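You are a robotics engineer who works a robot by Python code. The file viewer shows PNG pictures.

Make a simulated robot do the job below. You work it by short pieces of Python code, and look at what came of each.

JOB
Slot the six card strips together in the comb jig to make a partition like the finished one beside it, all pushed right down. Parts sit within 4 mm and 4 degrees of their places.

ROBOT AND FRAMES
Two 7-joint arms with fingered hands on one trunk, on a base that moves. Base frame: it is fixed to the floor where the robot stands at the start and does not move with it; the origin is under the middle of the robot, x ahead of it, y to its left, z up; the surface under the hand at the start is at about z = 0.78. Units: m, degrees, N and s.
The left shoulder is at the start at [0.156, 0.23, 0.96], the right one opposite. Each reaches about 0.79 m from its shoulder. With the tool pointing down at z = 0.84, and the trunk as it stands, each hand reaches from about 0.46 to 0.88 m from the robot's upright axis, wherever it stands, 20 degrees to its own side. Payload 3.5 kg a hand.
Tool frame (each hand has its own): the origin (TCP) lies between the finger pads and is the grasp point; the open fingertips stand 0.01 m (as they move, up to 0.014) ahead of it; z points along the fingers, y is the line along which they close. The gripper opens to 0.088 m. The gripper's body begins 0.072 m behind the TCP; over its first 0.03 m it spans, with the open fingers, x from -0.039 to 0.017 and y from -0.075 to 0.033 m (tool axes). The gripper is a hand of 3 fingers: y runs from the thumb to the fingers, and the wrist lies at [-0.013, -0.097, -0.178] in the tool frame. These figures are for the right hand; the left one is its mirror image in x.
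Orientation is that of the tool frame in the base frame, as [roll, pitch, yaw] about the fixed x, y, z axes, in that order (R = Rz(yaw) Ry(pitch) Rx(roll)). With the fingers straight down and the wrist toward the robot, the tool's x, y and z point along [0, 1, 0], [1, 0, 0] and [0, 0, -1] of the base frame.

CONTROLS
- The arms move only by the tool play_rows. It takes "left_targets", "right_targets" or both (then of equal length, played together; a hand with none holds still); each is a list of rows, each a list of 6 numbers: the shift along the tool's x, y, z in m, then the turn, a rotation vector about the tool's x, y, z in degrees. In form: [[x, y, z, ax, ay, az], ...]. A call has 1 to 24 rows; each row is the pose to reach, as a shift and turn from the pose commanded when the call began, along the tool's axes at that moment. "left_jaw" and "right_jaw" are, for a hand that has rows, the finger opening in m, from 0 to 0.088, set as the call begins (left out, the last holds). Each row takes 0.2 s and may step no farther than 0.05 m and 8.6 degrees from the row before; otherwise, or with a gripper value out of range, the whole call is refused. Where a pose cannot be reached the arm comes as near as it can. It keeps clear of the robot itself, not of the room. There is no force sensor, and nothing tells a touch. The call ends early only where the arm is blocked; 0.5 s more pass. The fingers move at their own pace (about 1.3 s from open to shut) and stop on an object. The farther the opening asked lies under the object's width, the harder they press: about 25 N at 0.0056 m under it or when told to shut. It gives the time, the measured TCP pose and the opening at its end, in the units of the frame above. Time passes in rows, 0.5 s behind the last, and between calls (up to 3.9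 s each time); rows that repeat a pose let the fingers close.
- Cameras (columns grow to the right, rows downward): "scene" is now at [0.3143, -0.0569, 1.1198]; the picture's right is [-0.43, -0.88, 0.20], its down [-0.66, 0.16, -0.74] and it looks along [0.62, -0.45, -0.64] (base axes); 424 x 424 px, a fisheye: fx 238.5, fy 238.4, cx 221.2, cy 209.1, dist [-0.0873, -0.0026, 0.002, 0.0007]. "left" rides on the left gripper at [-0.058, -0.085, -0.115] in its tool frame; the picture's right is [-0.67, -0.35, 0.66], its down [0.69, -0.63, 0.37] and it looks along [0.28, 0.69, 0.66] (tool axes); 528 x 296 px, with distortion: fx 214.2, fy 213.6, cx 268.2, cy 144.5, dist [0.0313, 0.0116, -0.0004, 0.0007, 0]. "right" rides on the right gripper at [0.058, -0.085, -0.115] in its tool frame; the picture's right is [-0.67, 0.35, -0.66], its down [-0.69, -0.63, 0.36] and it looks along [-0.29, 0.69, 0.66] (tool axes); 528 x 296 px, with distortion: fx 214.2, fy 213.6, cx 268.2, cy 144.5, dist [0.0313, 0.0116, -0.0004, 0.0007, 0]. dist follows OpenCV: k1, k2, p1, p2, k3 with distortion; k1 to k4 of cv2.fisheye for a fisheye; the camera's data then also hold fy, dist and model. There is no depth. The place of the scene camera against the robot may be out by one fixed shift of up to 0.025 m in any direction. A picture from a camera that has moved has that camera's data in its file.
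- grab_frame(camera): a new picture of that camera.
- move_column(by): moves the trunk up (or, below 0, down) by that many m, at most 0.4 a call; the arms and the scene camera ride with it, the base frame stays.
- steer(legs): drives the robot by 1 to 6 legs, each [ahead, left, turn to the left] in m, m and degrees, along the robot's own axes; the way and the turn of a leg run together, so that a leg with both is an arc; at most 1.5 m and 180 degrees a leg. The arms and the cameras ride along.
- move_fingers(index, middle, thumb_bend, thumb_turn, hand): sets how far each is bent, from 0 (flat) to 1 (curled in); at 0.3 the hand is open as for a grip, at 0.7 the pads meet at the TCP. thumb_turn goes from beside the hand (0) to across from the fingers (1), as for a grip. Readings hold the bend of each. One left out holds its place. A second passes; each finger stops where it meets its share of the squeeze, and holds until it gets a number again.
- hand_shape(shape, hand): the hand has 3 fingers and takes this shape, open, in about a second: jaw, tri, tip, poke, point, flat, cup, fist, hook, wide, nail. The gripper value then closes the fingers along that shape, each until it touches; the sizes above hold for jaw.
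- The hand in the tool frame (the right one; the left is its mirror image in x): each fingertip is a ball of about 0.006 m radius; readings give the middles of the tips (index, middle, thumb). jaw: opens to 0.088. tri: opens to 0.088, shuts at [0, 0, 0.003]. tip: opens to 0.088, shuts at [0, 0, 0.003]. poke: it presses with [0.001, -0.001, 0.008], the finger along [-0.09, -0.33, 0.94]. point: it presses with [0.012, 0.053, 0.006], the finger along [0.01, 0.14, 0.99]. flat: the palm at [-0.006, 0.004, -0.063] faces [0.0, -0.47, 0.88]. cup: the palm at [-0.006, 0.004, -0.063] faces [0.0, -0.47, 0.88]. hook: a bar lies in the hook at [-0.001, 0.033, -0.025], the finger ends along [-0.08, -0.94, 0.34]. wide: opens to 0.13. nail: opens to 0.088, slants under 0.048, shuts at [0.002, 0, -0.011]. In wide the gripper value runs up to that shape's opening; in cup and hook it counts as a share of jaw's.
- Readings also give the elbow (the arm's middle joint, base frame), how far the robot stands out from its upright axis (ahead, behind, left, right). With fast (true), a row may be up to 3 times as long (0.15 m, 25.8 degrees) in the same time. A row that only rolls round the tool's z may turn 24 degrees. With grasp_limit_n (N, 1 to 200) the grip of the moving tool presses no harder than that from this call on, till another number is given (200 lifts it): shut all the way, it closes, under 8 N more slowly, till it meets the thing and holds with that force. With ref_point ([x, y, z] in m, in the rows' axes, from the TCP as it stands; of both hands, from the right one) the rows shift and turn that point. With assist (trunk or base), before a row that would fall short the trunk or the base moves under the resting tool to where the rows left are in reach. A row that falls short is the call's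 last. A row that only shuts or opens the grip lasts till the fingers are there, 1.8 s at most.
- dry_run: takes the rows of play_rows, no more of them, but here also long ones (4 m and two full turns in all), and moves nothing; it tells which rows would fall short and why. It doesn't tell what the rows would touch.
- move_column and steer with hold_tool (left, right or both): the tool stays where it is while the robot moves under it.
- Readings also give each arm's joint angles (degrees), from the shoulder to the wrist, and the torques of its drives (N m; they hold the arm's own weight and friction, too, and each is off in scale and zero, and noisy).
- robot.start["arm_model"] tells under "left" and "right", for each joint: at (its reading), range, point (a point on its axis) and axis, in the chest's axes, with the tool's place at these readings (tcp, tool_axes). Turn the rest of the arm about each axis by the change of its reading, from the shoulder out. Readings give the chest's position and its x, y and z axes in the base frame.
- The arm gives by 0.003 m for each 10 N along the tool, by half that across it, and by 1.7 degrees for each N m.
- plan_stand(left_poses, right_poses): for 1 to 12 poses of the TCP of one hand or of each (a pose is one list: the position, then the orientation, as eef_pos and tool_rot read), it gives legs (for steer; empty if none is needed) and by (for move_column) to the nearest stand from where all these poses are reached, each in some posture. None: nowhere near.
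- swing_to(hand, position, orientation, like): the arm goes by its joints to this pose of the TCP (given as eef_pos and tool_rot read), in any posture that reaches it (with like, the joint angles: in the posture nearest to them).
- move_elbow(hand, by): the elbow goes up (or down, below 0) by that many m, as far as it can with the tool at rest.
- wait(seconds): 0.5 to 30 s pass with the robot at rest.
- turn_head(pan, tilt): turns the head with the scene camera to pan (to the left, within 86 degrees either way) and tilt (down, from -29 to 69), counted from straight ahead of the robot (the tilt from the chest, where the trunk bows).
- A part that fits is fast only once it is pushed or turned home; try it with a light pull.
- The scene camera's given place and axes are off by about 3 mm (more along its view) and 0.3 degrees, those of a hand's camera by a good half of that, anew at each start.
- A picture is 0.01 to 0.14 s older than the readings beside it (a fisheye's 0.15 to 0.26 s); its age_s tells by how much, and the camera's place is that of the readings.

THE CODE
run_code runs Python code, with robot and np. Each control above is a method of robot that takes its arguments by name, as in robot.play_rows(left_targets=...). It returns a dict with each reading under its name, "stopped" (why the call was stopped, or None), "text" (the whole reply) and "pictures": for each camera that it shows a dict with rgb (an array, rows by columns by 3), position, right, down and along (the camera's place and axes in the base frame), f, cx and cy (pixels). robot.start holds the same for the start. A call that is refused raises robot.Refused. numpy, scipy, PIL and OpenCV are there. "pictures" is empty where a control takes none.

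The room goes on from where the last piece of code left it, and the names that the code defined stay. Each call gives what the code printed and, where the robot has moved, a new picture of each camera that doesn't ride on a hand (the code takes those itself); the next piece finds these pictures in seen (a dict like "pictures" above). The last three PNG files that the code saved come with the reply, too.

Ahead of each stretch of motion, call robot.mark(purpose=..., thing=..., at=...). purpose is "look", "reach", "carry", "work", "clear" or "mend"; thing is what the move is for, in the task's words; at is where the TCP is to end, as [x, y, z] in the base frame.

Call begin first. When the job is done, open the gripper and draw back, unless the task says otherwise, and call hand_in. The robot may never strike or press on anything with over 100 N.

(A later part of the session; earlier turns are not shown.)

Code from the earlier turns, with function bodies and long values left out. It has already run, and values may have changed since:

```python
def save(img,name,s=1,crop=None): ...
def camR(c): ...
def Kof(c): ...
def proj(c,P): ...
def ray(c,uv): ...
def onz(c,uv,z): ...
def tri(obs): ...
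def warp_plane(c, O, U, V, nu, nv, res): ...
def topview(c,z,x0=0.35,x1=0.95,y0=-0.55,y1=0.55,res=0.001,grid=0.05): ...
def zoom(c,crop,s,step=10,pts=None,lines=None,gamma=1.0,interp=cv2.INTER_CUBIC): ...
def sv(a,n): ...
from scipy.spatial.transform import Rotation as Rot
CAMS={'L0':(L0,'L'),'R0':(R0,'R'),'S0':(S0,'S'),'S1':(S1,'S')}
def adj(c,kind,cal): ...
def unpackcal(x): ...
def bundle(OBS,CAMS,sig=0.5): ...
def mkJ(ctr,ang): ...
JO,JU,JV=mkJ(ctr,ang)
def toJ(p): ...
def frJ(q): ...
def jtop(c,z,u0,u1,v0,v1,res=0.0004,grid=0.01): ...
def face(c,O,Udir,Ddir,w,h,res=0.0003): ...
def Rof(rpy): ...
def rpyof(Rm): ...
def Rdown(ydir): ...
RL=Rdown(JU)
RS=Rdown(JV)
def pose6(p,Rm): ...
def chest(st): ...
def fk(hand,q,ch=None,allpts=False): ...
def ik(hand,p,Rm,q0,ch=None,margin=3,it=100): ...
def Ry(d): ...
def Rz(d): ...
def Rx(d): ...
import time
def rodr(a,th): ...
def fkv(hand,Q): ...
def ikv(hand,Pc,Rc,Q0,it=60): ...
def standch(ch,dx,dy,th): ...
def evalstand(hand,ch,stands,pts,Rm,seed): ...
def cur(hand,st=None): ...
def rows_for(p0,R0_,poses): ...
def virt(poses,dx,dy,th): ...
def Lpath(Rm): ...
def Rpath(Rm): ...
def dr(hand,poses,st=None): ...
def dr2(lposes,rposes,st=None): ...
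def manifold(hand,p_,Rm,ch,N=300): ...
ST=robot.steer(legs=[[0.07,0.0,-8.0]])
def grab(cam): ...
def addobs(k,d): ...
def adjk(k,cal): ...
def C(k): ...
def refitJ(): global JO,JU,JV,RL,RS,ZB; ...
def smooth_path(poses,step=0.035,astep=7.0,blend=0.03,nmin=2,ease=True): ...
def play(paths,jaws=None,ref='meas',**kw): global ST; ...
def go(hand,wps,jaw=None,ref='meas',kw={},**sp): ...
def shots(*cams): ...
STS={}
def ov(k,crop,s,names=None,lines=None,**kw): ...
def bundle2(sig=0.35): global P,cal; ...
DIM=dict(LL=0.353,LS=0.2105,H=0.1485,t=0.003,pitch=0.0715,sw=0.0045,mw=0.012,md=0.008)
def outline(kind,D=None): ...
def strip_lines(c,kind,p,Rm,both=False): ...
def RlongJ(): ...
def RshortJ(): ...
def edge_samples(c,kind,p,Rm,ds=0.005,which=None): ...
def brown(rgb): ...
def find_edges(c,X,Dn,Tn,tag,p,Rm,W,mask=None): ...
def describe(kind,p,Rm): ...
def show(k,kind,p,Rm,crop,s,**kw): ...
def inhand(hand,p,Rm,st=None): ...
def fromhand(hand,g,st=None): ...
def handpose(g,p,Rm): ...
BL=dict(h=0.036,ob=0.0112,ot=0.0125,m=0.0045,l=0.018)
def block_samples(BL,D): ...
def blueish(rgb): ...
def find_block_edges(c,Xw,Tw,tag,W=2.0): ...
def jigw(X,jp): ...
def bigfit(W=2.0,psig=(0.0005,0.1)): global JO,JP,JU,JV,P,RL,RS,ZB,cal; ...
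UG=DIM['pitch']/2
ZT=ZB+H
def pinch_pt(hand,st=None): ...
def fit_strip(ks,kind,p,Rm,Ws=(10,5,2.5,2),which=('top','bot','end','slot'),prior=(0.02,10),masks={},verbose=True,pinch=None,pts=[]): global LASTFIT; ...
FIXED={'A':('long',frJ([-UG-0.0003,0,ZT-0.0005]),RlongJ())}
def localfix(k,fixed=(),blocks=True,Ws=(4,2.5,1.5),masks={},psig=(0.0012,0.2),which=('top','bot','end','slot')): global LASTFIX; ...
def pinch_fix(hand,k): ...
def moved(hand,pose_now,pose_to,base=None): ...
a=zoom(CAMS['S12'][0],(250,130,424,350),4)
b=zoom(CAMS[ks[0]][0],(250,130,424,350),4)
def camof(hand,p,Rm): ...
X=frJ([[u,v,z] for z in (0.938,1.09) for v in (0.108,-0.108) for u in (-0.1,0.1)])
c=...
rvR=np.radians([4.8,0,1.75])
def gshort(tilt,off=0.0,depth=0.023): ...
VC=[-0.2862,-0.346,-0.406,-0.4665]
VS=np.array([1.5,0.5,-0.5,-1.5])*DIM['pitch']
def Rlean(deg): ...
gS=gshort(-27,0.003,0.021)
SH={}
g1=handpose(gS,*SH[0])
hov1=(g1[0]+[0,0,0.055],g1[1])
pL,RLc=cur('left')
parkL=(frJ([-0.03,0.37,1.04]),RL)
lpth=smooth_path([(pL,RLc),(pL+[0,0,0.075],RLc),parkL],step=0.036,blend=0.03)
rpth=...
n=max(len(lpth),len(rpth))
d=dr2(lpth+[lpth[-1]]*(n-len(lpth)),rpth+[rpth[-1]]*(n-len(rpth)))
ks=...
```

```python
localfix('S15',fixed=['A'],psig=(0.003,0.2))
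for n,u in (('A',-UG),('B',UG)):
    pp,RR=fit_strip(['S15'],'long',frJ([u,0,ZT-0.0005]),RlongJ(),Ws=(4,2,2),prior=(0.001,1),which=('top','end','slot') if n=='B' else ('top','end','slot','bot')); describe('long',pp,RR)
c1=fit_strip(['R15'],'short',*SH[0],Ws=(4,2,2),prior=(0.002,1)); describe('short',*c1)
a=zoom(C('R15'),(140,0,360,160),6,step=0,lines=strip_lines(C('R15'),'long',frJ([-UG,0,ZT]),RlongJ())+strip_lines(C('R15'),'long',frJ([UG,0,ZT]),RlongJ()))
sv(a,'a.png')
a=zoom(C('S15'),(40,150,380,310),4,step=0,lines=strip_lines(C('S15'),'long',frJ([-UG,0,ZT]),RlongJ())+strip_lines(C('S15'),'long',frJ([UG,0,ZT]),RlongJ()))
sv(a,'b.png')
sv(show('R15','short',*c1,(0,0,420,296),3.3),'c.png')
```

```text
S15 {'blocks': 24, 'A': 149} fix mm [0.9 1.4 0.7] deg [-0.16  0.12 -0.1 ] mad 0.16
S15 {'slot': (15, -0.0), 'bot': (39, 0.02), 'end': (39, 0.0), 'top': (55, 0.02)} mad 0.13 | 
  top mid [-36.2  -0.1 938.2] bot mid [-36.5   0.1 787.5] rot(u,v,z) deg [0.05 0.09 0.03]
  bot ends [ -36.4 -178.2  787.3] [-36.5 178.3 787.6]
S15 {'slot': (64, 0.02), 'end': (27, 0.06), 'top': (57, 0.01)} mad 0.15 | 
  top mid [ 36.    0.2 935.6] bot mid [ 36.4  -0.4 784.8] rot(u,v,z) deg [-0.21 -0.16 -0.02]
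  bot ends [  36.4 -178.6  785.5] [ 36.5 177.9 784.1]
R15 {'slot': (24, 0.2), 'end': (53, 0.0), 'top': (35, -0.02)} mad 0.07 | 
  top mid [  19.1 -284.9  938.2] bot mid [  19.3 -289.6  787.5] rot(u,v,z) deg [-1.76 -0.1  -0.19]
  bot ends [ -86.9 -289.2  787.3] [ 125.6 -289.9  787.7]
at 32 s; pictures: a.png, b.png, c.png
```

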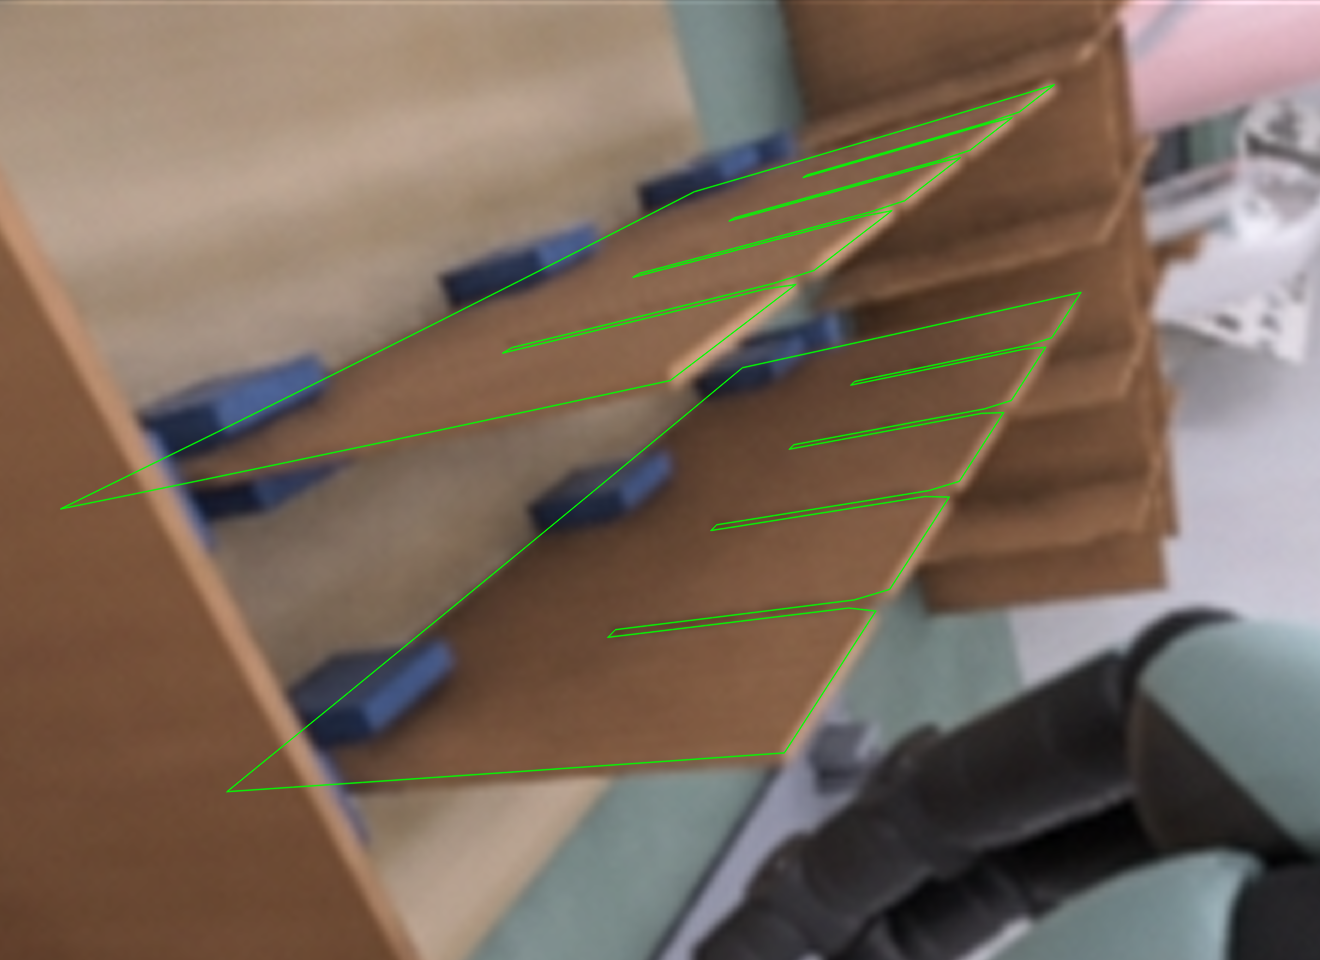

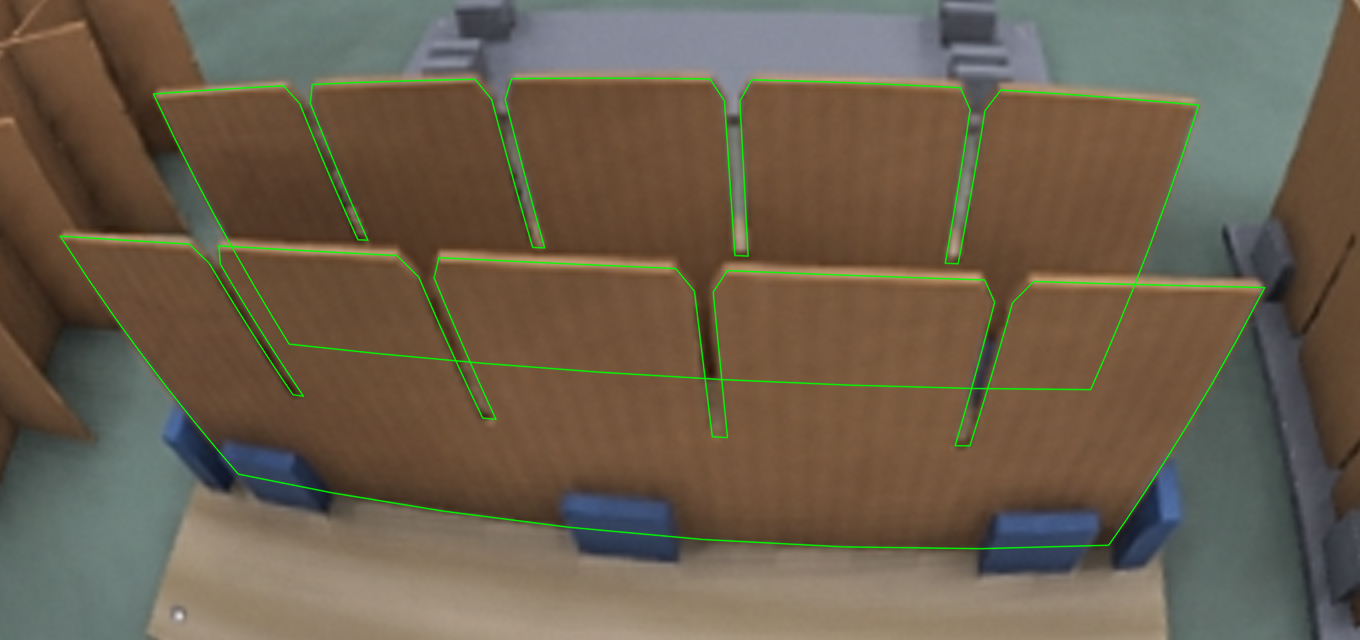

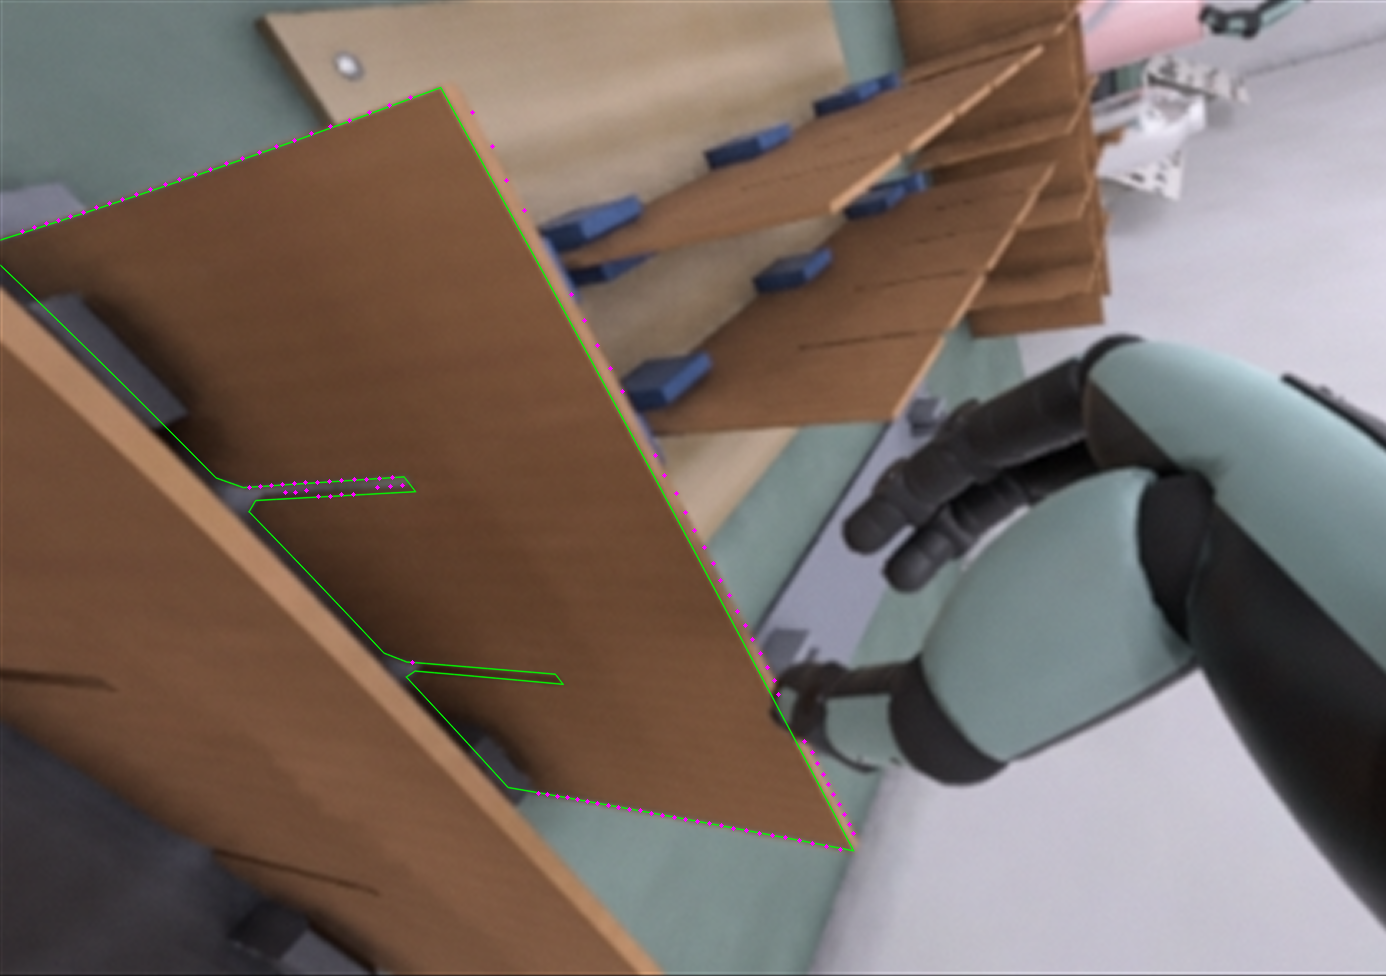

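```python
FIXED['B']=('long',frJ([UG,0,ZT-0.001]),RlongJ()); FIXED['A']=('long',frJ([-UG,0,ZT-0.001]),RlongJ())
c1=(c1[0],Rlean(1.5))
g1=handpose(gS,*c1); print(toJ(g1[0]),toJ(camof('right',*g1)['position']))
print(dr('right',[g1,(g1[0]+[0,0,0.04],g1[1]),handpose(gS,frJ([0.01,-0.27,1.11]),RshortJ()),handpose(gS,frJ([0,VS[0],1.11]),RshortJ()),handpose(gS,frJ([0,VS[0],ZT-0.005]),RshortJ())]))
go('right',[g1],step=0.025)
play({'right':[cur('right')]},{'right':0.0})
print(ST['right_fingertips'],ST['right_bend'])
ks=shots('scene','right')
pp=fit_strip([ks[1]],'short',*c1,Ws=(8,4,2,2),prior=(0.002,1),pinch=pinch_pt('right')); describe('short',*pp)
sv(show(ks[1],'short',*pp,(0,0,420,296),3.3),'a.png')
```

```text
[ 0.0221 -0.285   0.9172] [-0.0748 -0.3772  0.9897]
row 4, 5 (row 4: joint 2 at its end (1 is at the shoulder); short by 0.234 m and 0.0 degrees; another posture of the arm reaches the last pose; with assist the robot looks for a place from which the rows are in reach)
right J [ 0.0215 -0.2868  0.9165] err mm [-0.6 -1.8 -0.7] deg [-0.13  0.29  0.31] w 0.0299 q [-6.3, 121.7, 44.8, 111.9, 158.5, -55.3, -59.6]
t 33.2 stopped None chest [0.1667, -0.0176, 0.9466]
right J [ 0.0204 -0.2856  0.9177] err mm [-1.1  1.2  1.2] deg [0. 0. 0.] w 0.0003 q [-6.2, 121.6, 44.9, 111.8, 158.7, -55.6, -59.5]
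t 35.9 stopped None chest [0.1668, -0.0176, 0.9466]
[[0.0058, 0.0027, 0.0034], [-0.006, 0.0025, 0.0032], [0.0003, -0.0055, 0.002]] [0.7, 0.71, 0.68, 1.0]
['S16', 'R16']
R16 {'end': (29, 0.01), 'top': (31, 0.05)} mad 0.12 | pinch off -1.6 mm
  top mid [  18.1 -284.6  938.5] bot mid [  19.8 -289.2  787.8] rot(u,v,z) deg [-1.76 -0.69 -1.08]
  bot ends [ -86.4 -287.2  786.5] [ 126.  -291.2  789.1]
at 36 s; pictures: scene, a.png
```

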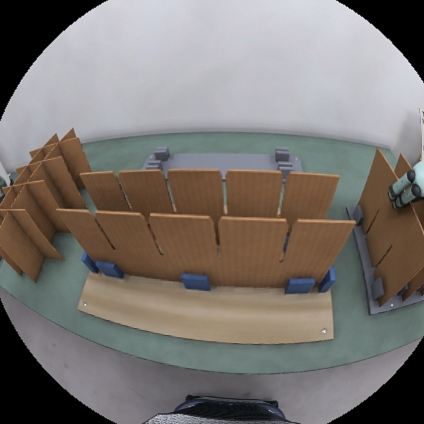

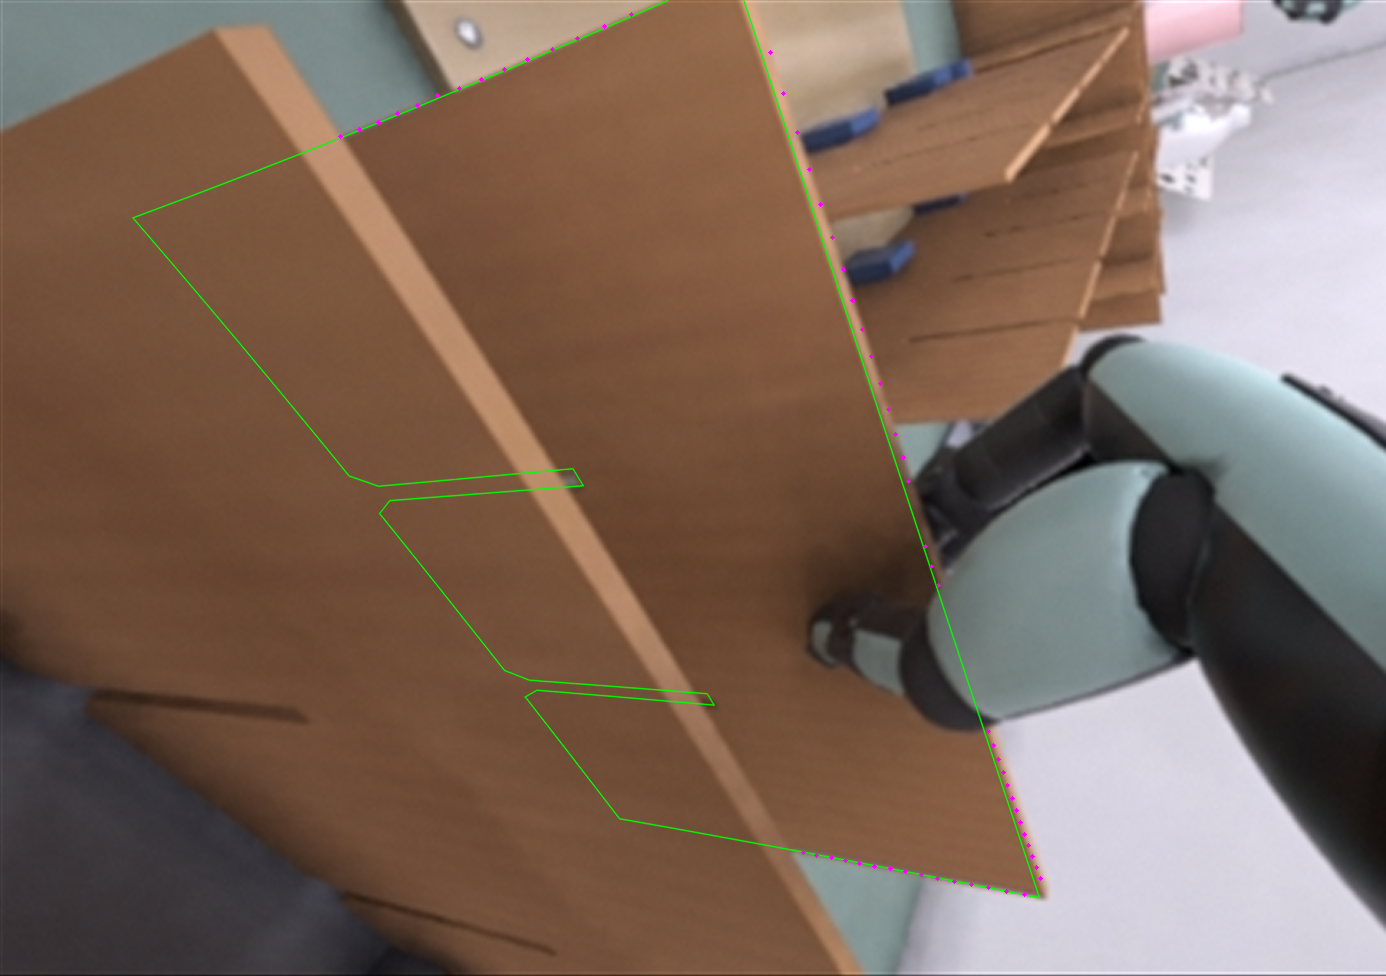

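```python
gC=inhand('right',c1[0],Rlean(1.76))
def selfmotion(hand,p_,Rm,q0,ch=None,step=4,n=60):
    cp,cR=ch or chest(ST); Pc=cR.T@(p_-cp); Rc=cR.T@Rm; out=[]
    def corr(q):
        for i in range(30):
            a,b,pts,axs=fkv(hand,q[None]); e=np.r_[Pc-a[0],0.2*Rot.from_matrix(Rc@b[0].T).as_rotvec()]
            J=np.vstack([np.cross(axs[0],a[0]-pts[0]).T,0.2*axs[0].T])
            if np.linalg.norm(e)<1e-5: break
            dq=np.degrees(J.T@np.linalg.solve(J@J.T+1e-5*np.eye(6),e)); q=q+dq*min(1,10/np.abs(dq).max())
        return q,J,cp+cR@pts[0,3]
    qs,J0,e0=corr(np.array(q0,float)); n0=np.linalg.svd(J0)[2][-1]
    for sg in (-1,1):
        q=qs.copy(); d=n0*sg; lst=[]
        for i in range(n):
            q,J,el=corr(q+d*step); nd=np.linalg.svd(J)[2][-1]; d=nd*np.sign(nd@d); lst.append((q,el))
        out.append(lst)
    return out[0][::-1]+[(qs,e0)]+out[1]
qc=ST['right_joint angles']
for nm,pose,q0 in (('grasp',cur('right'),qc),('lifted',handpose(gC,frJ([0.02,-0.285,1.0]),RshortJ()),qc),('high',handpose(gC,frJ([0.01,-0.25,1.11]),RshortJ()),qc),('slot4',handpose(gC,frJ([0.0,-0.108,1.11]),RshortJ()),[100,70,-30,100,150,-100,-10]),('slot1',handpose(gC,frJ([0.0,0.108,1.11]),RshortJ()),[132,18,-36,79,109,-112,26])):
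    print(nm)
    for q,el in selfmotion('right',*pose,q0,step=6,n=40)[::5]: print('  ',np.round(q),el)
```

```text
grasp
   [-114.  165.  190.  113.  135. -131.   -3.] [ 0.344  -0.4577  0.8407]
   [-116.  152.  182.  113.  132. -109.  -16.] [ 0.3125 -0.4989  0.8808]
   [-114.  137.  170.  113.  133.  -89.  -28.] [ 0.2808 -0.5269  0.937 ]
   [-103.  126.  152.  112.  137.  -75.  -38.] [ 0.2591 -0.5351  0.9879]
   [-86. 121. 131. 111. 141. -68. -44.] [ 0.2488 -0.5337  1.0167]
   [-66. 120. 109. 110. 145. -64. -48.] [ 0.2433 -0.5308  1.0338]
   [-46. 119.  87. 110. 149. -61. -52.] [ 0.2393 -0.5273  1.0472]
   [-26. 120.  66. 110. 154. -58. -55.] [ 0.2355 -0.5229  1.0608]
   [ -7. 122.  45. 111. 159. -55. -61.] [ 0.2311 -0.5153  1.0786]
   [  9. 128.  25. 112. 169. -51. -71.] [ 0.2253 -0.4993  1.1063]
   [ 17. 137.  11. 113. 186. -48. -86.] [ 0.2208 -0.4693  1.1427]
   [  19.  148.    1.  113.  206.  -48. -103.] [ 0.2217 -0.4289  1.176 ]
   [  18.  159.   -7.  113.  227.  -54. -118.] [ 0.2299 -0.3786  1.2022]
   [  15.  172.  -15.  112.  247.  -65. -128.] [ 0.2476 -0.3181  1.217 ]
   [  10.  186.  -23.  112.  266.  -80. -132.] [ 0.2745 -0.2545  1.2142]
   [   3.  198.  -33.  112.  284.  -98. -130.] [ 0.3063 -0.1994  1.1931]
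   [  -5.  208.  -42.  111.  301. -115. -124.] [ 0.3369 -0.1596  1.1602]
lifted
   [-101.  167.  192.  105.  146. -145.   11.] [ 0.3791 -0.44    0.8763]
   [-103.  156.  184.  106.  140. -124.   -4.] [ 0.3498 -0.4776  0.9009]
   [-103.  143.  172.  106.  139. -104.  -17.] [ 0.3132 -0.5104  0.9429]
   [-95. 131. 156. 105. 143. -88. -29.] [ 0.2812 -0.5257  0.9901]
   [-79. 124. 135. 104. 148. -79. -37.] [ 0.2626 -0.5272  1.0225]
   [-60. 122. 113. 103. 152. -75. -42.] [ 0.2523 -0.5248  1.0424]
   [-41. 121.  91. 103. 156. -71. -46.] [ 0.2449 -0.5213  1.0576]
   [-21. 122.  69. 103. 161. -68. -50.] [ 0.2381 -0.5164  1.0724]
   [ -3. 124.  48. 104. 167. -65. -56.] [ 0.2304 -0.5084  1.0907]
   [ 13. 129.  27. 105. 176. -61. -65.] [ 0.2203 -0.4917  1.1179]
   [ 22. 139.  11. 105. 192. -58. -80.] [ 0.2105 -0.4596  1.1541]
   [ 24. 151.   0. 106. 212. -60. -95.] [ 0.2075 -0.4139  1.1882]
   [  22.  164.   -9.  106.  232.  -67. -108.] [ 0.2148 -0.3577  1.2133]
   [  18.  177.  -19.  105.  252.  -79. -116.] [ 0.234  -0.2953  1.2241]
   [  12.  190.  -28.  105.  271.  -94. -118.] [ 0.2631 -0.2361  1.2173]
   [   5.  200.  -39.  104.  290. -111. -116.] [ 0.2963 -0.1893  1.1957]
   [  -3.  208.  -49.  104.  308. -128. -108.] [ 0.3273 -0.1584  1.1667]
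high
   [   1.  211.  -56.   89.  325. -148.  -74.] [ 0.3056 -0.1446  1.1744]
   [   8.  206.  -47.   90.  306. -132.  -85.] [ 0.2806 -0.1618  1.1943]
   [  15.  198.  -36.   90.  286. -116.  -91.] [ 0.2513 -0.1924  1.214 ]
   [  21.  188.  -24.   90.  267. -101.  -93.] [ 0.2235 -0.2379  1.2275]
   [ 25. 176. -12.  91. 247. -88. -90.] [ 0.2042 -0.2944  1.2291]
   [ 27. 163.   1.  91. 227. -79. -81.] [ 0.1982 -0.3533  1.2168]
   [ 24. 151.  15.  91. 207. -75. -69.] [ 0.2057 -0.4052  1.1934]
   [ 16. 141.  33.  90. 191. -75. -56.] [ 0.2225 -0.4437  1.1649]
   [  3. 135.  53.  89. 179. -78. -46.] [ 0.2418 -0.4672  1.1381]
   [-13. 132.  75.  89. 170. -83. -37.] [ 0.2599 -0.48    1.1154]
   [-30. 132.  97.  89. 163. -88. -30.] [ 0.2776 -0.4869  1.0947]
   [-46. 134. 119.  89. 157. -94. -23.] [ 0.2977 -0.4894  1.0727]
   [ -61.  139.  140.   90.  152. -103.  -14.] [ 0.3236 -0.4854  1.046 ]
   [ -71.  148.  159.   90.  148. -118.   -2.] [ 0.3572 -0.4691  1.0148]
   [ -75.  158.  173.   91.  149. -136.   12.] [ 0.3907 -0.4392  0.9881]
   [ -75.  167.  183.   91.  157. -156.   29.] [ 0.4132 -0.409   0.9737]
   [ -75.  171.  186.   91.  171. -175.   46.] [ 0.422  -0.3939  0.9692]
slot4
   [ 205.   34. -172.  100.  241.  -64.  -90.] [ 0.2066 -0.2503  1.2692]
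   [ 202.   45. -161.  100.  220.  -56.  -79.] [ 0.2186 -0.3056  1.2624]
   [ 197.   55. -148.  100.  200.  -52.  -65.] [ 0.2375 -0.3508  1.2467]
   [ 189.   63. -134.  101.  181.  -52.  -50.] [ 0.2614 -0.3867  1.2246]
   [ 178.   69. -117.  101.  166.  -57.  -36.] [ 0.289  -0.4137  1.1976]
   [165.  71. -98. 101. 155. -64. -23.] [ 0.319  -0.4313  1.1675]
   [150.  71. -78. 101. 147. -73. -12.] [ 0.3507 -0.4396  1.1349]
   [136.  67. -57. 101. 141. -84.  -2.] [ 0.3851 -0.4375  1.0989]
   [124.  59. -39. 100. 137. -99.   9.] [ 0.422  -0.4214  1.0592]
   [ 117.   48.  -23.  100.  135. -117.   20.] [ 0.4558 -0.3886  1.0208]
   [ 113.   37.  -11.  100.  139. -138.   33.] [ 0.4794 -0.346   0.9917]
   [ 112.   29.   -3.  100.  148. -159.   49.] [ 0.4903 -0.3101  0.9761]
   [ 112.   25.    0.  100.  163. -177.   66.] [ 0.493  -0.2955  0.9715]
   [ 112.   27.   -1.  100.  181. -194.   83.] [ 0.4919 -0.3019  0.9734]
   [ 113.   32.   -6.  100.  200. -210.   99.] [ 0.487  -0.3235  0.9812]
   [ 114.   39.  -13.  100.  219. -226.  112.] [ 0.4757 -0.3547  0.9965]
   [ 117.   48.  -23.  100.  237. -243.  121.] [ 0.4555 -0.3891  1.0212]
slot1
   [ 195.   11. -156.   74.  244.  -58.  -68.] [ 0.2595 -0.1278  1.2329]
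   [ 190.   19. -143.   74.  221.  -50.  -60.] [ 0.2811 -0.165   1.2399]
   [ 185.   25. -130.   74.  199.  -47.  -47.] [ 0.3064 -0.1963  1.2375]
   [ 178.   30. -117.   75.  177.  -48.  -33.] [ 0.3346 -0.2222  1.2269]
   [ 170.   33. -103.   75.  158.  -53.  -19.] [ 0.3662 -0.2424  1.2076]
   [160.  34. -86.  75. 141. -62.  -6.] [ 0.4007 -0.2546  1.1782]
   [149.  32. -68.  75. 128. -75.   4.] [ 0.4345 -0.2542  1.1391]
   [139.  25. -50.  74. 118. -91.  12.] [ 0.4618 -0.2377  1.094 ]
   [ 131.   16.  -32.   74.  109. -109.   18.] [ 0.4767 -0.2049  1.0489]
   [ 126.    4.  -14.   74.  101. -128.   23.] [ 0.4753 -0.1595  1.0113]
   [ 125.   -9.    4.   73.   94. -146.   26.] [ 0.4568 -0.1083  0.9877]
   [ 129.  -22.   23.   74.   83. -161.   25.] [ 0.4246 -0.0601  0.9818]
   [ 135.  -30.   42.   74.   66. -163.   15.] [ 0.3926 -0.028   0.9898]
   [ 143.  -35.   58.   74.   48. -157.    1.] [ 0.3676 -0.0098  1.0021]
   [ 152.  -38.   74.   75.   30. -149.  -12.] [0.3448 0.0024 1.0174]
   [ 162.  -39.   91.   75.   14. -141.  -25.] [0.3228 0.0101 1.0359]
   [ 173.  -37.  108.   75.   -3. -131.  -37.] [0.3015 0.0134 1.0579]
at 36 s; pictures: none, as the robot has not moved
```

```python
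p_,R_=cur('right')
def carry(g,i,zh=1.108):
    p_,R_=cur('right'); sp,sR=fromhand('right',g); vv=toJ(sp)[1]
    return [(p_+[0,0,0.035]+JV*0.001,R_),handpose(g,frJ([0.012,max(vv,-0.30)+0.02,zh+0.004]),RshortJ()),handpose(g,frJ([0,VS[i],zh]),RshortJ())]
for i in (3,2,1):
    pth=smooth_path([cur('right')]+carry(gC,i),step=0.036)
    pth+=[handpose(gC,frJ([0,VS[i],z]),RshortJ()) for z in (1.05,1.0,0.96,ZT-0.006)]
    print(i,len(pth),dr('right',pth)[:160])
for nm,pose,q0 in (('c2',handpose(gS,frJ([0.02,VC[1],ZT]),Rlean(1.8)),[120,75,-75,110,150,-60,-50]),('c4',handpose(gS,frJ([0.02,VC[3],ZT]),Rlean(1.8)),[100,90,-60,100,160,-70,-50]),('c4up',handpose(gS,frJ([0.02,VC[3],1.0]),Rlean(1.8)),[100,90,-60,100,160,-70,-50]),('c4b',handpose(gS,frJ([0.02,VC[3],ZT]),Rlean(1.8)),[34,80,32,99,-105,114,68])):
    print(nm)
    for q,el in selfmotion('right',*pose,q0,step=6,n=35)[::5]: print('  ',np.round(q),el)
```

```text
3 15 row 11 (row 11: joint 2 at its end (1 is at the shoulder); short by 0.012 m and 0.0 degrees; another posture of the arm reaches the last pose; with assist the r
2 17 row 10, 11, 12, 13, 14, 15, 16, 17 (row 10: joint 2 at its end (1 is at the shoulder); short by 0.014 m and 0.0 degrees; another posture of the arm reaches the 
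1 19 row 10, 11, 12, 13, 14, 15, 16, 17, 18, 19 (row 10: joint 2 at its end (1 is at the shoulder); short by 0.017 m and 0.0 degrees; another posture of the arm reac
c2
   [  66.   50.   22.  111.  157. -154.   13.] [ 0.367  -0.4719  0.8174]
   [  63.   59.   17.  111.  147. -133.   -3.] [ 0.3387 -0.5013  0.8365]
   [  58.   71.   11.  110.  143. -113.  -19.] [ 0.2999 -0.5327  0.8745]
   [ 55.  86.   3. 110. 144. -93. -33.] [ 0.26   -0.5521  0.9307]
   [ 58. 100. -10. 110. 151. -77. -48.] [ 0.23   -0.5524  0.9916]
   [ 74. 106. -32. 112. 155. -71. -55.] [ 0.2196 -0.547   1.0212]
   [ 94. 107. -53. 113. 156. -69. -57.] [ 0.2167 -0.5447  1.0314]
   [115. 108. -75. 113. 155. -68. -58.] [ 0.2152 -0.5433  1.0372]
   [136. 108. -97. 113. 155. -67. -60.] [ 0.2141 -0.542   1.0419]
   [ 156.  108. -119.  113.  154.  -66.  -61.] [ 0.2129 -0.5404  1.0471]
   [ 176.  107. -141.  112.  155.  -65.  -63.] [ 0.2112 -0.5377  1.0549]
   [ 195.  103. -162.  111.  159.  -62.  -68.] [ 0.208  -0.531   1.0739]
   [ 203.   92. -178.  110.  172.  -55.  -82.] [ 0.2054 -0.509   1.1202]
   [ 202.   81. -186.  110.  190.  -52. -100.] [ 0.2108 -0.475   1.1665]
   [ 199.   69. -192.  111.  211.  -53. -117.] [ 0.2246 -0.4335  1.2033]
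c4
   [  -9.  175.  -45.   89.  279. -112. -129.] [ 0.3333 -0.3327  1.1722]
   [   1.  165.  -37.   90.  258.  -98. -129.] [ 0.2901 -0.3696  1.1846]
   [  10.  154.  -29.   90.  237.  -86. -123.] [ 0.2475 -0.4144  1.1785]
   [  20.  142.  -22.   91.  216.  -79. -112.] [ 0.213  -0.4602  1.153 ]
   [ 31. 130. -18.  92. 197. -77. -97.] [ 0.1913 -0.5013  1.1118]
   [ 48. 119. -23.  93. 182. -81. -84.] [ 0.1843 -0.5298  1.0674]
   [ 70. 115. -40.  94. 176. -83. -78.] [ 0.1847 -0.5393  1.0479]
   [ 92. 114. -60.  95. 173. -84. -76.] [ 0.1853 -0.5427  1.04  ]
   [113. 114. -80.  96. 170. -85. -74.] [ 0.1859 -0.5447  1.035 ]
   [ 135.  114. -101.   96.  168.  -86.  -73.] [ 0.1865 -0.5459  1.0304]
   [ 157.  114. -122.   95.  166.  -87.  -71.] [ 0.1874 -0.5469  1.025 ]
   [ 179.  115. -141.   94.  163.  -89.  -69.] [ 0.1892 -0.5481  1.0162]
   [ 201.  120. -158.   93.  159.  -94.  -63.] [ 0.1953 -0.55    0.9931]
   [ 218.  131. -162.   92.  153. -108.  -50.] [ 0.2179 -0.5466  0.9408]
   [ 228.  143. -157.   91.  151. -128.  -34.] [ 0.2531 -0.5298  0.8933]
c4up
   [ 211.   89. -192.   86.  192.  -84.  -89.] [ 0.1894 -0.5014  1.1344]
   [ 217.  102. -182.   86.  176.  -91.  -72.] [ 0.191  -0.5304  1.0775]
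   [ 206.  110. -163.   87.  170.  -97.  -63.] [ 0.1989 -0.5405  1.0458]
   [ 185.  110. -141.   88.  170.  -97.  -62.] [ 0.1999 -0.5419  1.0424]
   [ 164.  111. -120.   89.  170.  -97.  -62.] [ 0.2003 -0.5427  1.0413]
   [143. 111. -99.  89. 171. -97. -62.] [ 0.2005 -0.5431  1.0406]
   [122. 111. -78.  89. 173. -97. -62.] [ 0.2008 -0.5433  1.0399]
   [101. 111. -56.  89. 174. -97. -62.] [ 0.2011 -0.5432  1.039 ]
   [ 79. 110. -35.  88. 175. -98. -62.] [ 0.2016 -0.5432  1.0375]
   [ 59. 109. -13.  86. 174. -99. -60.] [ 0.2034 -0.5441  1.0328]
   [  52.  100.    4.   86.  168. -107.  -49.] [ 0.222  -0.5529  0.994 ]
   [  58.   87.   13.   86.  163. -124.  -32.] [ 0.2594 -0.5521  0.9442]
   [  65.   76.   20.   87.  166. -143.  -14.] [ 0.2979 -0.5392  0.9112]
   [  69.   69.   24.   87.  175. -162.    5.] [ 0.3244 -0.5255  0.8956]
   [  70.   67.   26.   87.  191. -180.   23.] [ 0.333  -0.5204  0.8917]
c4b
   [-97. 108. 128.  89. -60.  84.  55.] [ 0.1852 -0.541   1.0424]
   [-75. 108. 107.  88. -60.  85.  56.] [ 0.1859 -0.5423  1.0363]
   [-53. 108.  87.  88. -60.  86.  56.] [ 0.1866 -0.5435  1.0317]
   [-31. 108.  66.  88. -61.  87.  57.] [ 0.1873 -0.5451  1.0269]
   [ -9. 107.  46.  89. -62.  88.  58.] [ 0.1884 -0.5475  1.0201]
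   [ 13. 104.  27.  90. -66.  90.  60.] [ 0.1917 -0.552   1.0051]
   [ 32.  95.  18.  92. -80. 100.  63.] [ 0.2065 -0.5591  0.9624]
   [  43.   83.   20.   92. -100.  115.   63.] [ 0.2364 -0.5562  0.9107]
   [  51.   73.   25.   93. -120.  132.   58.] [ 0.2706 -0.5427  0.8727]
   [  56.   65.   29.   93. -140.  149.   48.] [ 0.3001 -0.5263  0.8504]
   [  60.   61.   31.   94. -159.  166.   34.] [ 0.319  -0.5139  0.8401]
   [  60.   60.   32.   94. -177.  183.   17.] [ 0.3242 -0.5103  0.8378]
   [  58.   62.   30.   94. -192.  201.   -1.] [ 0.313 -0.518  0.843]
   [  53.   69.   26.   93. -202.  221.  -19.] [ 0.2848 -0.5353  0.8609]
   [  45.   80.   21.   93. -204.  240.  -36.] [ 0.2465 -0.553   0.8977]
at 36 s; pictures: scene
```

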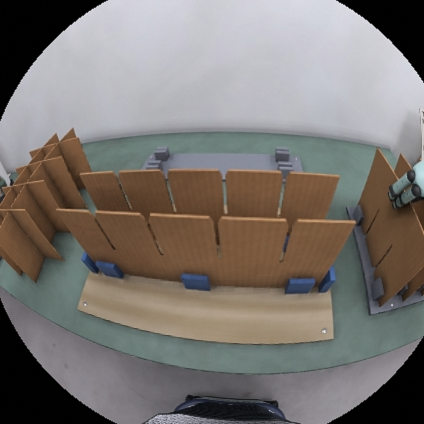

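```python
t0=time.time(); found=[]
p_,R_=cur('right')
for ub in (-0.03,-0.07,-0.11):
  for vb in (-0.27,-0.305):
    for zb in (0.975,1.04,1.11):
      for yaw in (0,-15):
        if yaw and zb<1.1: continue
        w=[(p_+[0,0,0.033],R_),handpose(gC,frJ([ub,vb,zb]),Rz(yaw)@RshortJ()),handpose(gC,frJ([ub+0.02,-0.27,1.112]),RshortJ()),handpose(gC,frJ([0,VS[0],1.108]),RshortJ())]
        pth=smooth_path([cur('right')]+w,step=0.045)
        r_=dr('right',pth[:24]); print(ub,vb,zb,yaw,len(pth),r_[:110])
print(time.time()-t0)
# a plain joint-space swing from the lifted pose
qa=np.array([-30,132,97,89,163,-88,-30.]); qb=np.array([139,25,-50,74,118,-91,12.])
for s_ in np.linspace(0,1,11):
    a,b=fk('right',qa+(qb-qa)*s_); sp,sR=a+b@gC[0],b@gC[1]
    cs=toJ(np.array([sp+sR@[x,0,z] for x in (-.106,.106) for z in (0,-.15)]))
    print(round(s_,1),toJ(a),'turn',round(np.degrees(Rot.from_matrix(sR@RshortJ().T).magnitude())),'lowest',cs[np.argmin(cs[:,2])])
```

```text
-0.03 -0.27 0.975 0 15 row 10, 11, 12, 13, 14, 15 (row 10: joint 2 at its end (1 is at the shoulder); short by 0.042 m and 0.0 degree
-0.03 -0.27 1.04 0 15 row 9, 10, 11, 12, 13, 14, 15 (row 9: joint 2 at its end (1 is at the shoulder); short by 0.009 m and 0.0 degr
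-0.03 -0.27 1.11 0 15 row 9, 10, 11, 12, 13, 14, 15 (row 9: joint 2 at its end (1 is at the shoulder); short by 0.007 m and 0.0 degr
-0.03 -0.27 1.11 -15 16 row 11, 12, 13, 14, 15, 16 (row 11: joint 2 at its end (1 is at the shoulder); short by 0.04 m and 0.0 degrees
-0.03 -0.305 0.975 0 15 row 10, 11, 12, 13, 14, 15 (row 10: joint 2 at its end (1 is at the shoulder); short by 0.041 m and 0.0 degree
-0.03 -0.305 1.04 0 15 row 9, 10, 11, 12, 13, 14, 15 (row 9: joint 2 at its end (1 is at the shoulder); short by 0.006 m and 0.0 degr
-0.03 -0.305 1.11 0 15 row 10, 11, 12, 13, 14, 15 (row 10: joint 2 at its end (1 is at the shoulder); short by 0.043 m and 0.0 degree
-0.03 -0.305 1.11 -15 16 row 11, 12, 13, 14, 15, 16 (row 11: joint 2 at its end (1 is at the shoulder); short by 0.04 m and 0.0 degrees
-0.07 -0.27 0.975 0 16 row 11, 12, 13, 14, 15, 16 (row 11: joint 2 at its end (1 is at the shoulder); short by 0.032 m and 0.0 degree
-0.07 -0.27 1.04 0 15 row 10, 11, 12, 13, 14, 15 (row 10: joint 2 at its end (1 is at the shoulder); short by 0.031 m and 0.0 degree
-0.07 -0.27 1.11 0 15 row 10, 11, 12, 13, 14, 15 (row 10: joint 2 at its end (1 is at the shoulder); short by 0.032 m and 0.0 degree
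-0.07 -0.27 1.11 -15 17 row 12, 13, 14, 15, 16, 17 (row 12: joint 2 at its end (1 is at the shoulder); short by 0.035 m and 0.0 degree
-0.07 -0.305 0.975 0 16 row 11, 12, 13, 14, 15, 16 (row 11: joint 2 at its end (1 is at the shoulder); short by 0.031 m and 0.0 degree
-0.07 -0.305 1.04 0 15 row 10, 11, 12, 13, 14, 15 (row 10: joint 2 at its end (1 is at the shoulder); short by 0.028 m and 0.0 degree
-0.07 -0.305 1.11 0 16 row 11, 12, 13, 14, 15, 16 (row 11: joint 2 at its end (1 is at the shoulder); short by 0.039 m and 0.0 degree
-0.07 -0.305 1.11 -15 17 row 12, 13, 14, 15, 16, 17 (row 12: joint 2 at its end (1 is at the shoulder); short by 0.035 m and 0.0 degree
-0.11 -0.27 0.975 0 17 row 12, 13, 14, 15, 16, 17 (row 12: joint 2 at its end (1 is at the shoulder); short by 0.024 m and 0.0 degree
-0.11 -0.27 1.04 0 16 row 11, 12, 13, 14, 15, 16 (row 11: joint 2 at its end (1 is at the shoulder); short by 0.026 m and 0.0 degree
-0.11 -0.27 1.11 0 16 row 11, 12, 13, 14, 15, 16 (row 11: joint 2 at its end (1 is at the shoulder); short by 0.029 m and 0.0 degree
-0.11 -0.27 1.11 -15 18 row 13, 14, 15, 16, 17, 18 (row 13: joint 2 at its end (1 is at the shoulder); short by 0.031 m and 0.0 degree
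-0.11 -0.305 0.975 0 17 row 12, 13, 14, 15, 16, 17 (row 12: joint 2 at its end (1 is at the shoulder); short by 0.023 m and 0.0 degree
-0.11 -0.305 1.04 0 16 OK
-0.11 -0.305 1.11 0 16 row 5, 11, 12, 13, 14, 15, 16 (row 5: joint 1, 5 at its end (1 is at the shoulder); short by 0.012 m and 0.0 d
-0.11 -0.305 1.11 -15 18 row 13, 14, 15, 16, 17, 18 (row 13: joint 2 at its end (1 is at the shoulder); short by 0.031 m and 0.0 degree
8.10088062286377
0.0 [ 0.0102 -0.2471  1.0873] turn 1 lowest [ 0.1146 -0.2471  0.9576]
0.1 [ 0.0122 -0.3454  1.1232] turn 17 lowest [-0.0782 -0.3104  0.9858]
0.2 [ 0.0058 -0.4368  1.1308] turn 32 lowest [-0.0665 -0.363   0.9982]
0.3 [ 0.0101 -0.5007  1.1066] turn 43 lowest [ 0.1198 -0.5189  0.9826]
0.4 [ 0.0379 -0.5183  1.0653] turn 51 lowest [ 0.1424 -0.5134  0.9357]
0.5 [ 0.0853 -0.4798  1.0305] turn 55 lowest [ 0.1804 -0.447   0.8977]
0.6 [ 0.1318 -0.3881  1.0204] turn 53 lowest [ 0.2125 -0.333   0.8855]
0.7 [ 0.1523 -0.2595  1.0368] turn 47 lowest [ 0.2184 -0.1962  0.8976]
0.8 [ 0.1314 -0.1185  1.0654] turn 36 lowest [ 0.1924 -0.0648  0.92  ]
0.9 [0.0739 0.0101 1.086 ] turn 20 lowest [0.1473 0.0398 0.9394]
1.0 [0.0012 0.1094 1.0868] turn 1 lowest [0.1046 0.1088 0.9562]
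at 36 s; pictures: scene
```

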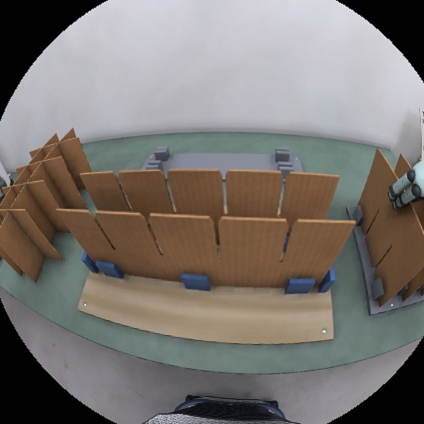

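```python
for ub in (-0.07,-0.10,-0.13):
  for vb in (-0.29,-0.305,-0.318):
    line=[]
    for zb in (0.98,1.01,1.04,1.07):
        w=[(p_+[0,0,0.033],R_),handpose(gC,frJ([ub,vb,zb]),RshortJ()),handpose(gC,frJ([ub+0.02,-0.27,1.112]),RshortJ()),handpose(gC,frJ([0,VS[0],1.108]),RshortJ())]
        pth=smooth_path([cur('right')]+w,step=0.04)
        line.append(dr('right',pth[:24])[:12])
    print(ub,vb,line)
for q in ([-0.05,-0.30,0.98],[-0.08,-0.30,0.98],[-0.11,-0.305,0.98],[-0.11,-0.305,1.04]):
    print(q)
    for qq,el in selfmotion('right',*handpose(gC,frJ(q),RshortJ()),qc,step=6,n=36)[::6]: print('  ',np.round(qq),el)
```

```text
-0.07 -0.29 ['row 12, 13, ', 'row 11, 12, ', 'row 11, 12, ', 'row 11, 12, ']
-0.07 -0.305 ['row 12, 13, ', 'row 11, 12, ', 'row 11, 12, ', 'row 11, 12, ']
-0.07 -0.318 ['row 12, 13, ', 'row 12, 13, ', 'row 11, 12, ', 'row 11, 12, ']
-0.1 -0.29 ['row 13, 14, ', 'row 12, 13, ', 'row 12, 13, ', 'row 11, 12, ']
-0.1 -0.305 ['row 13, 14, ', 'OK', 'OK', 'row 12, 13, ']
-0.1 -0.318 ['row 13, 14, ', 'OK', 'OK', 'row 5, 6, 12']
-0.13 -0.29 ['OK', 'OK', 'row 13, 14, ', 'row 6, 13, 1']
-0.13 -0.305 ['row 14, 15, ', 'row 7, 8 (ro', 'row 6, 7 (ro', 'row 5, 6, 13']
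-0.13 -0.318 ['row 8 (row 8', 'row 6, 7, 8 ', 'row 6, 7, 8 ', 'row 6, 7, 8 ']
[-0.05, -0.3, 0.98]
   [  74.   47.   25.  125.  193. -181.   63.] [ 0.3973 -0.4533  0.8359]
   [  73.   49.   24.  124.  173. -160.   41.] [ 0.3882 -0.4639  0.8389]
   [  69.   58.   21.  124.  158. -137.   20.] [ 0.3572 -0.4954  0.8533]
   [  62.   72.   17.  124.  150. -114.    0.] [ 0.3053 -0.5333  0.8893]
   [ 53.  89.  15. 123. 150. -91. -19.] [ 0.244  -0.5552  0.9497]
   [ 33. 103.  25. 122. 154. -76. -35.] [ 0.2009 -0.5516  1.0063]
   [  7. 107.  48. 120. 156. -72. -40.] [ 0.1893 -0.5465  1.0242]
   [-20. 108.  73. 119. 156. -71. -42.] [ 0.1847 -0.5439  1.0318]
   [-46. 108.  97. 119. 155. -70. -43.] [ 0.1816 -0.5422  1.0376]
   [-72. 107. 122. 120. 154. -68. -45.] [ 0.1784 -0.5405  1.0445]
   [-98. 105. 146. 121. 155. -66. -48.] [ 0.1731 -0.5373  1.0574]
   [-122.   96.  163.  123.  163.  -58.  -60.] [ 0.1584 -0.5211  1.0991]
   [-133.   82.  165.  123.  182.  -51.  -82.] [ 0.146  -0.4806  1.161 ]
[-0.08, -0.3, 0.98]
   [  73.   49.   28.  130.  208. -191.   78.] [ 0.3887 -0.463   0.8379]
   [  73.   48.   28.  130.  188. -170.   57.] [ 0.3893 -0.4623  0.8377]
   [  70.   54.   26.  129.  170. -149.   36.] [ 0.3678 -0.4842  0.8446]
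   [  64.   65.   24.  129.  157. -126.   15.] [ 0.3232 -0.5201  0.8664]
   [  53.   80.   24.  128.  152. -103.   -5.] [ 0.2615 -0.5508  0.911 ]
   [ 34.  95.  32. 127. 153. -85. -22.] [ 0.2058 -0.5588  0.9662]
   [  8. 101.  52. 126. 155. -77. -32.] [ 0.1795 -0.5541  0.999 ]
   [-18. 103.  76. 125. 156. -73. -37.] [ 0.1671 -0.5495  1.0168]
   [-45. 103.  99. 125. 156. -70. -40.] [ 0.1583 -0.5454  1.0313]
   [-72. 102. 123. 125. 157. -67. -45.] [ 0.1493 -0.5401  1.0487]
   [-98.  97. 144. 127. 161. -61. -54.] [ 0.1361 -0.5284  1.0794]
   [-117.   85.  155.  128.  175.  -53.  -72.] [ 0.1198 -0.4966  1.1346]
   [-129.   72.  157.  129.  196.  -51.  -95.] [ 0.1151 -0.4476  1.1895]
[-0.11, -0.305, 0.98]
   [  71.   52.   32.  134.  222. -198.   89.] [ 0.3754 -0.4768  0.8417]
   [  73.   50.   32.  134.  201. -177.   70.] [ 0.3842 -0.4683  0.8401]
   [  70.   53.   31.  133.  182. -156.   48.] [ 0.3687 -0.4829  0.8432]
   [  64.   62.   30.  133.  167. -135.   26.] [ 0.3292 -0.5139  0.8562]
   [  53.   75.   31.  132.  158. -113.    5.] [ 0.2691 -0.546   0.8879]
   [ 34.  88.  40. 131. 156. -94. -13.] [ 0.2076 -0.5607  0.9347]
   [  9.  95.  58. 130. 156. -83. -25.] [ 0.1691 -0.5591  0.973 ]
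   [-18.  98.  80. 130. 157. -77. -32.] [ 0.1474 -0.5536  0.9995]
   [-45.  98. 102. 130. 158. -72. -39.] [ 0.1311 -0.5467  1.0232]
   [-72.  95. 123. 130. 161. -66. -47.] [ 0.1146 -0.536   1.0527]
   [-96.  88. 141. 131. 169. -59. -62.] [ 0.0956 -0.513   1.0984]
   [-114.   76.  148.  132.  186.  -53.  -83.] [ 0.0828 -0.47    1.1563]
   [-125.   62.  150.  133.  207.  -54. -105.] [ 0.086  -0.4129  1.2083]
[-0.11, -0.305, 1.04]
   [-120.   64.  156.  125.  205.  -65.  -87.] [ 0.0725 -0.421   1.1976]
   [-109.   80.  157.  124.  184.  -66.  -65.] [ 0.0863 -0.4835  1.1411]
   [-92.  94. 150. 123. 170. -74. -45.] [ 0.1185 -0.5249  1.0826]
   [-66. 101. 130. 121. 166. -80. -34.] [ 0.1434 -0.5395  1.0494]
   [-39. 104. 107. 121. 165. -84. -29.] [ 0.1573 -0.5446  1.0335]
   [-13. 104.  83. 120. 165. -86. -25.] [ 0.1685 -0.5479  1.0222]
   [ 14. 103.  60. 121. 165. -89. -21.] [ 0.1818 -0.5513  1.0103]
   [ 41.  98.  38. 122. 164. -95. -14.] [ 0.2058 -0.5549  0.9911]
   [  63.   87.   25.  124.  164. -109.    2.] [ 0.2607 -0.5513  0.9549]
   [  75.   72.   23.  124.  169. -129.   23.] [ 0.3281 -0.5265  0.9223]
   [  82.   61.   25.  125.  181. -151.   46.] [ 0.3762 -0.4947  0.9075]
   [  85.   56.   26.  125.  199. -171.   68.] [ 0.3986 -0.4748  0.9036]
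   [  85.   56.   26.  125.  219. -192.   88.] [ 0.3963 -0.4771  0.9039]
at 36 s; pictures: scene
```

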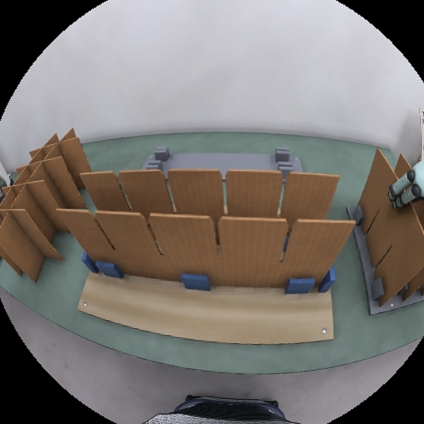

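```python
robot.mark(purpose='carry',thing='first short card strip',at=[float(x) for x in handpose(gC,frJ([0,VS[0],ZT]),RshortJ())[0]])
p_,R_=cur('right')
via=handpose(gC,frJ([-0.075,-0.298,0.985]),RshortJ())
pth=smooth_path([cur('right'),(p_+[0,0,0.042]+JV*0.001,R_),via],step=0.028,blend=0.02)
d=dr('right',pth); print(d)
if d=='OK':
    play({'right':pth})
    print(ST['right_elbow'],ST['right_fingertips'])
    ks=shots('scene','right')
    pp=fit_strip([ks[1]],'short',*fromhand('right',gC),Ws=(12,8,4,2,2),prior=(0.004,4),pinch=pinch_pt('right')); describe('short',*pp)
    sv(show(ks[1],'short',*pp,(0,0,420,296),3.3),'a.png')
    for qq,el in selfmotion('right',*cur('right'),ST['right_joint angles'],step=6,n=24)[::4]: print('  ',np.round(qq),el)
    g_=inhand('right',*pp)
    print(dr('right',smooth_path([cur('right'),handpose(g_,frJ([-0.05,-0.27,1.112]),RshortJ()),handpose(g_,frJ([0,VS[0],1.108]),RshortJ())],step=0.04)))
```

```text
OK
right J [-0.074  -0.2977  0.9654] err mm [-0.2  0.3  0.9] deg [-0.22 -0.43  0.06] w 0.0003 q [9.2, 102.4, 52.9, 125.0, 155.6, -77.1, -31.3]
t 37.7 stopped None chest [0.1664, -0.0177, 0.9467]
[0.1813, -0.5539, 1.0041] [[0.0058, 0.0027, 0.0034], [-0.0084, 0.0035, 0.003], [0.0011, -0.006, 0.0016]]
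['S17', 'R17']
R17 {'slot': (27, -0.01), 'bot': (23, 0.11), 'end': (51, -0.09), 'top': (20, 0.03)} mad 0.12 | pinch off 0.2 mm
  top mid [ -76.6 -298.   986.5] bot mid [ -71.  -305.1  836. ] rot(u,v,z) deg [-2.68 -2.12 -0.52]
  bot ends [-177.2 -304.2  832. ] [  35.1 -305.9  839.9]
   [  71.   55.   24.  128.  167. -146.   33.] [ 0.3681 -0.4868  0.8524]
   [  67.   63.   23.  128.  159. -131.   19.] [ 0.3391 -0.5111  0.8664]
   [  62.   72.   21.  128.  153. -115.    5.] [ 0.301  -0.5352  0.8903]
   [  54.   83.   21.  127.  151. -100.   -8.] [ 0.2582 -0.5524  0.9247]
   [ 43.  93.  26. 126. 152. -88. -20.] [ 0.2189 -0.558   0.9634]
   [ 26. 100.  37. 125. 154. -80. -28.] [ 0.1945 -0.5554  0.9917]
   [  9. 103.  52. 124. 155. -76. -33.] [ 0.1822 -0.552   1.0075]
   [ -9. 104.  68. 124. 156. -74. -35.] [ 0.1749 -0.5492  1.0177]
   [-27. 105.  84. 124. 156. -72. -38.] [ 0.1695 -0.5468  1.0258]
   [-44. 105. 100. 124. 156. -71. -40.] [ 0.1648 -0.5446  1.0336]
   [-62. 104. 115. 124. 156. -69. -42.] [ 0.16   -0.5421  1.0424]
   [-80. 102. 131. 125. 157. -67. -45.] [ 0.1539 -0.5385  1.0542]
   [-97.  99. 145. 126. 159. -63. -51.] [ 0.1451 -0.5314  1.0737]
OK
at 38 s; pictures: scene, a.png
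```

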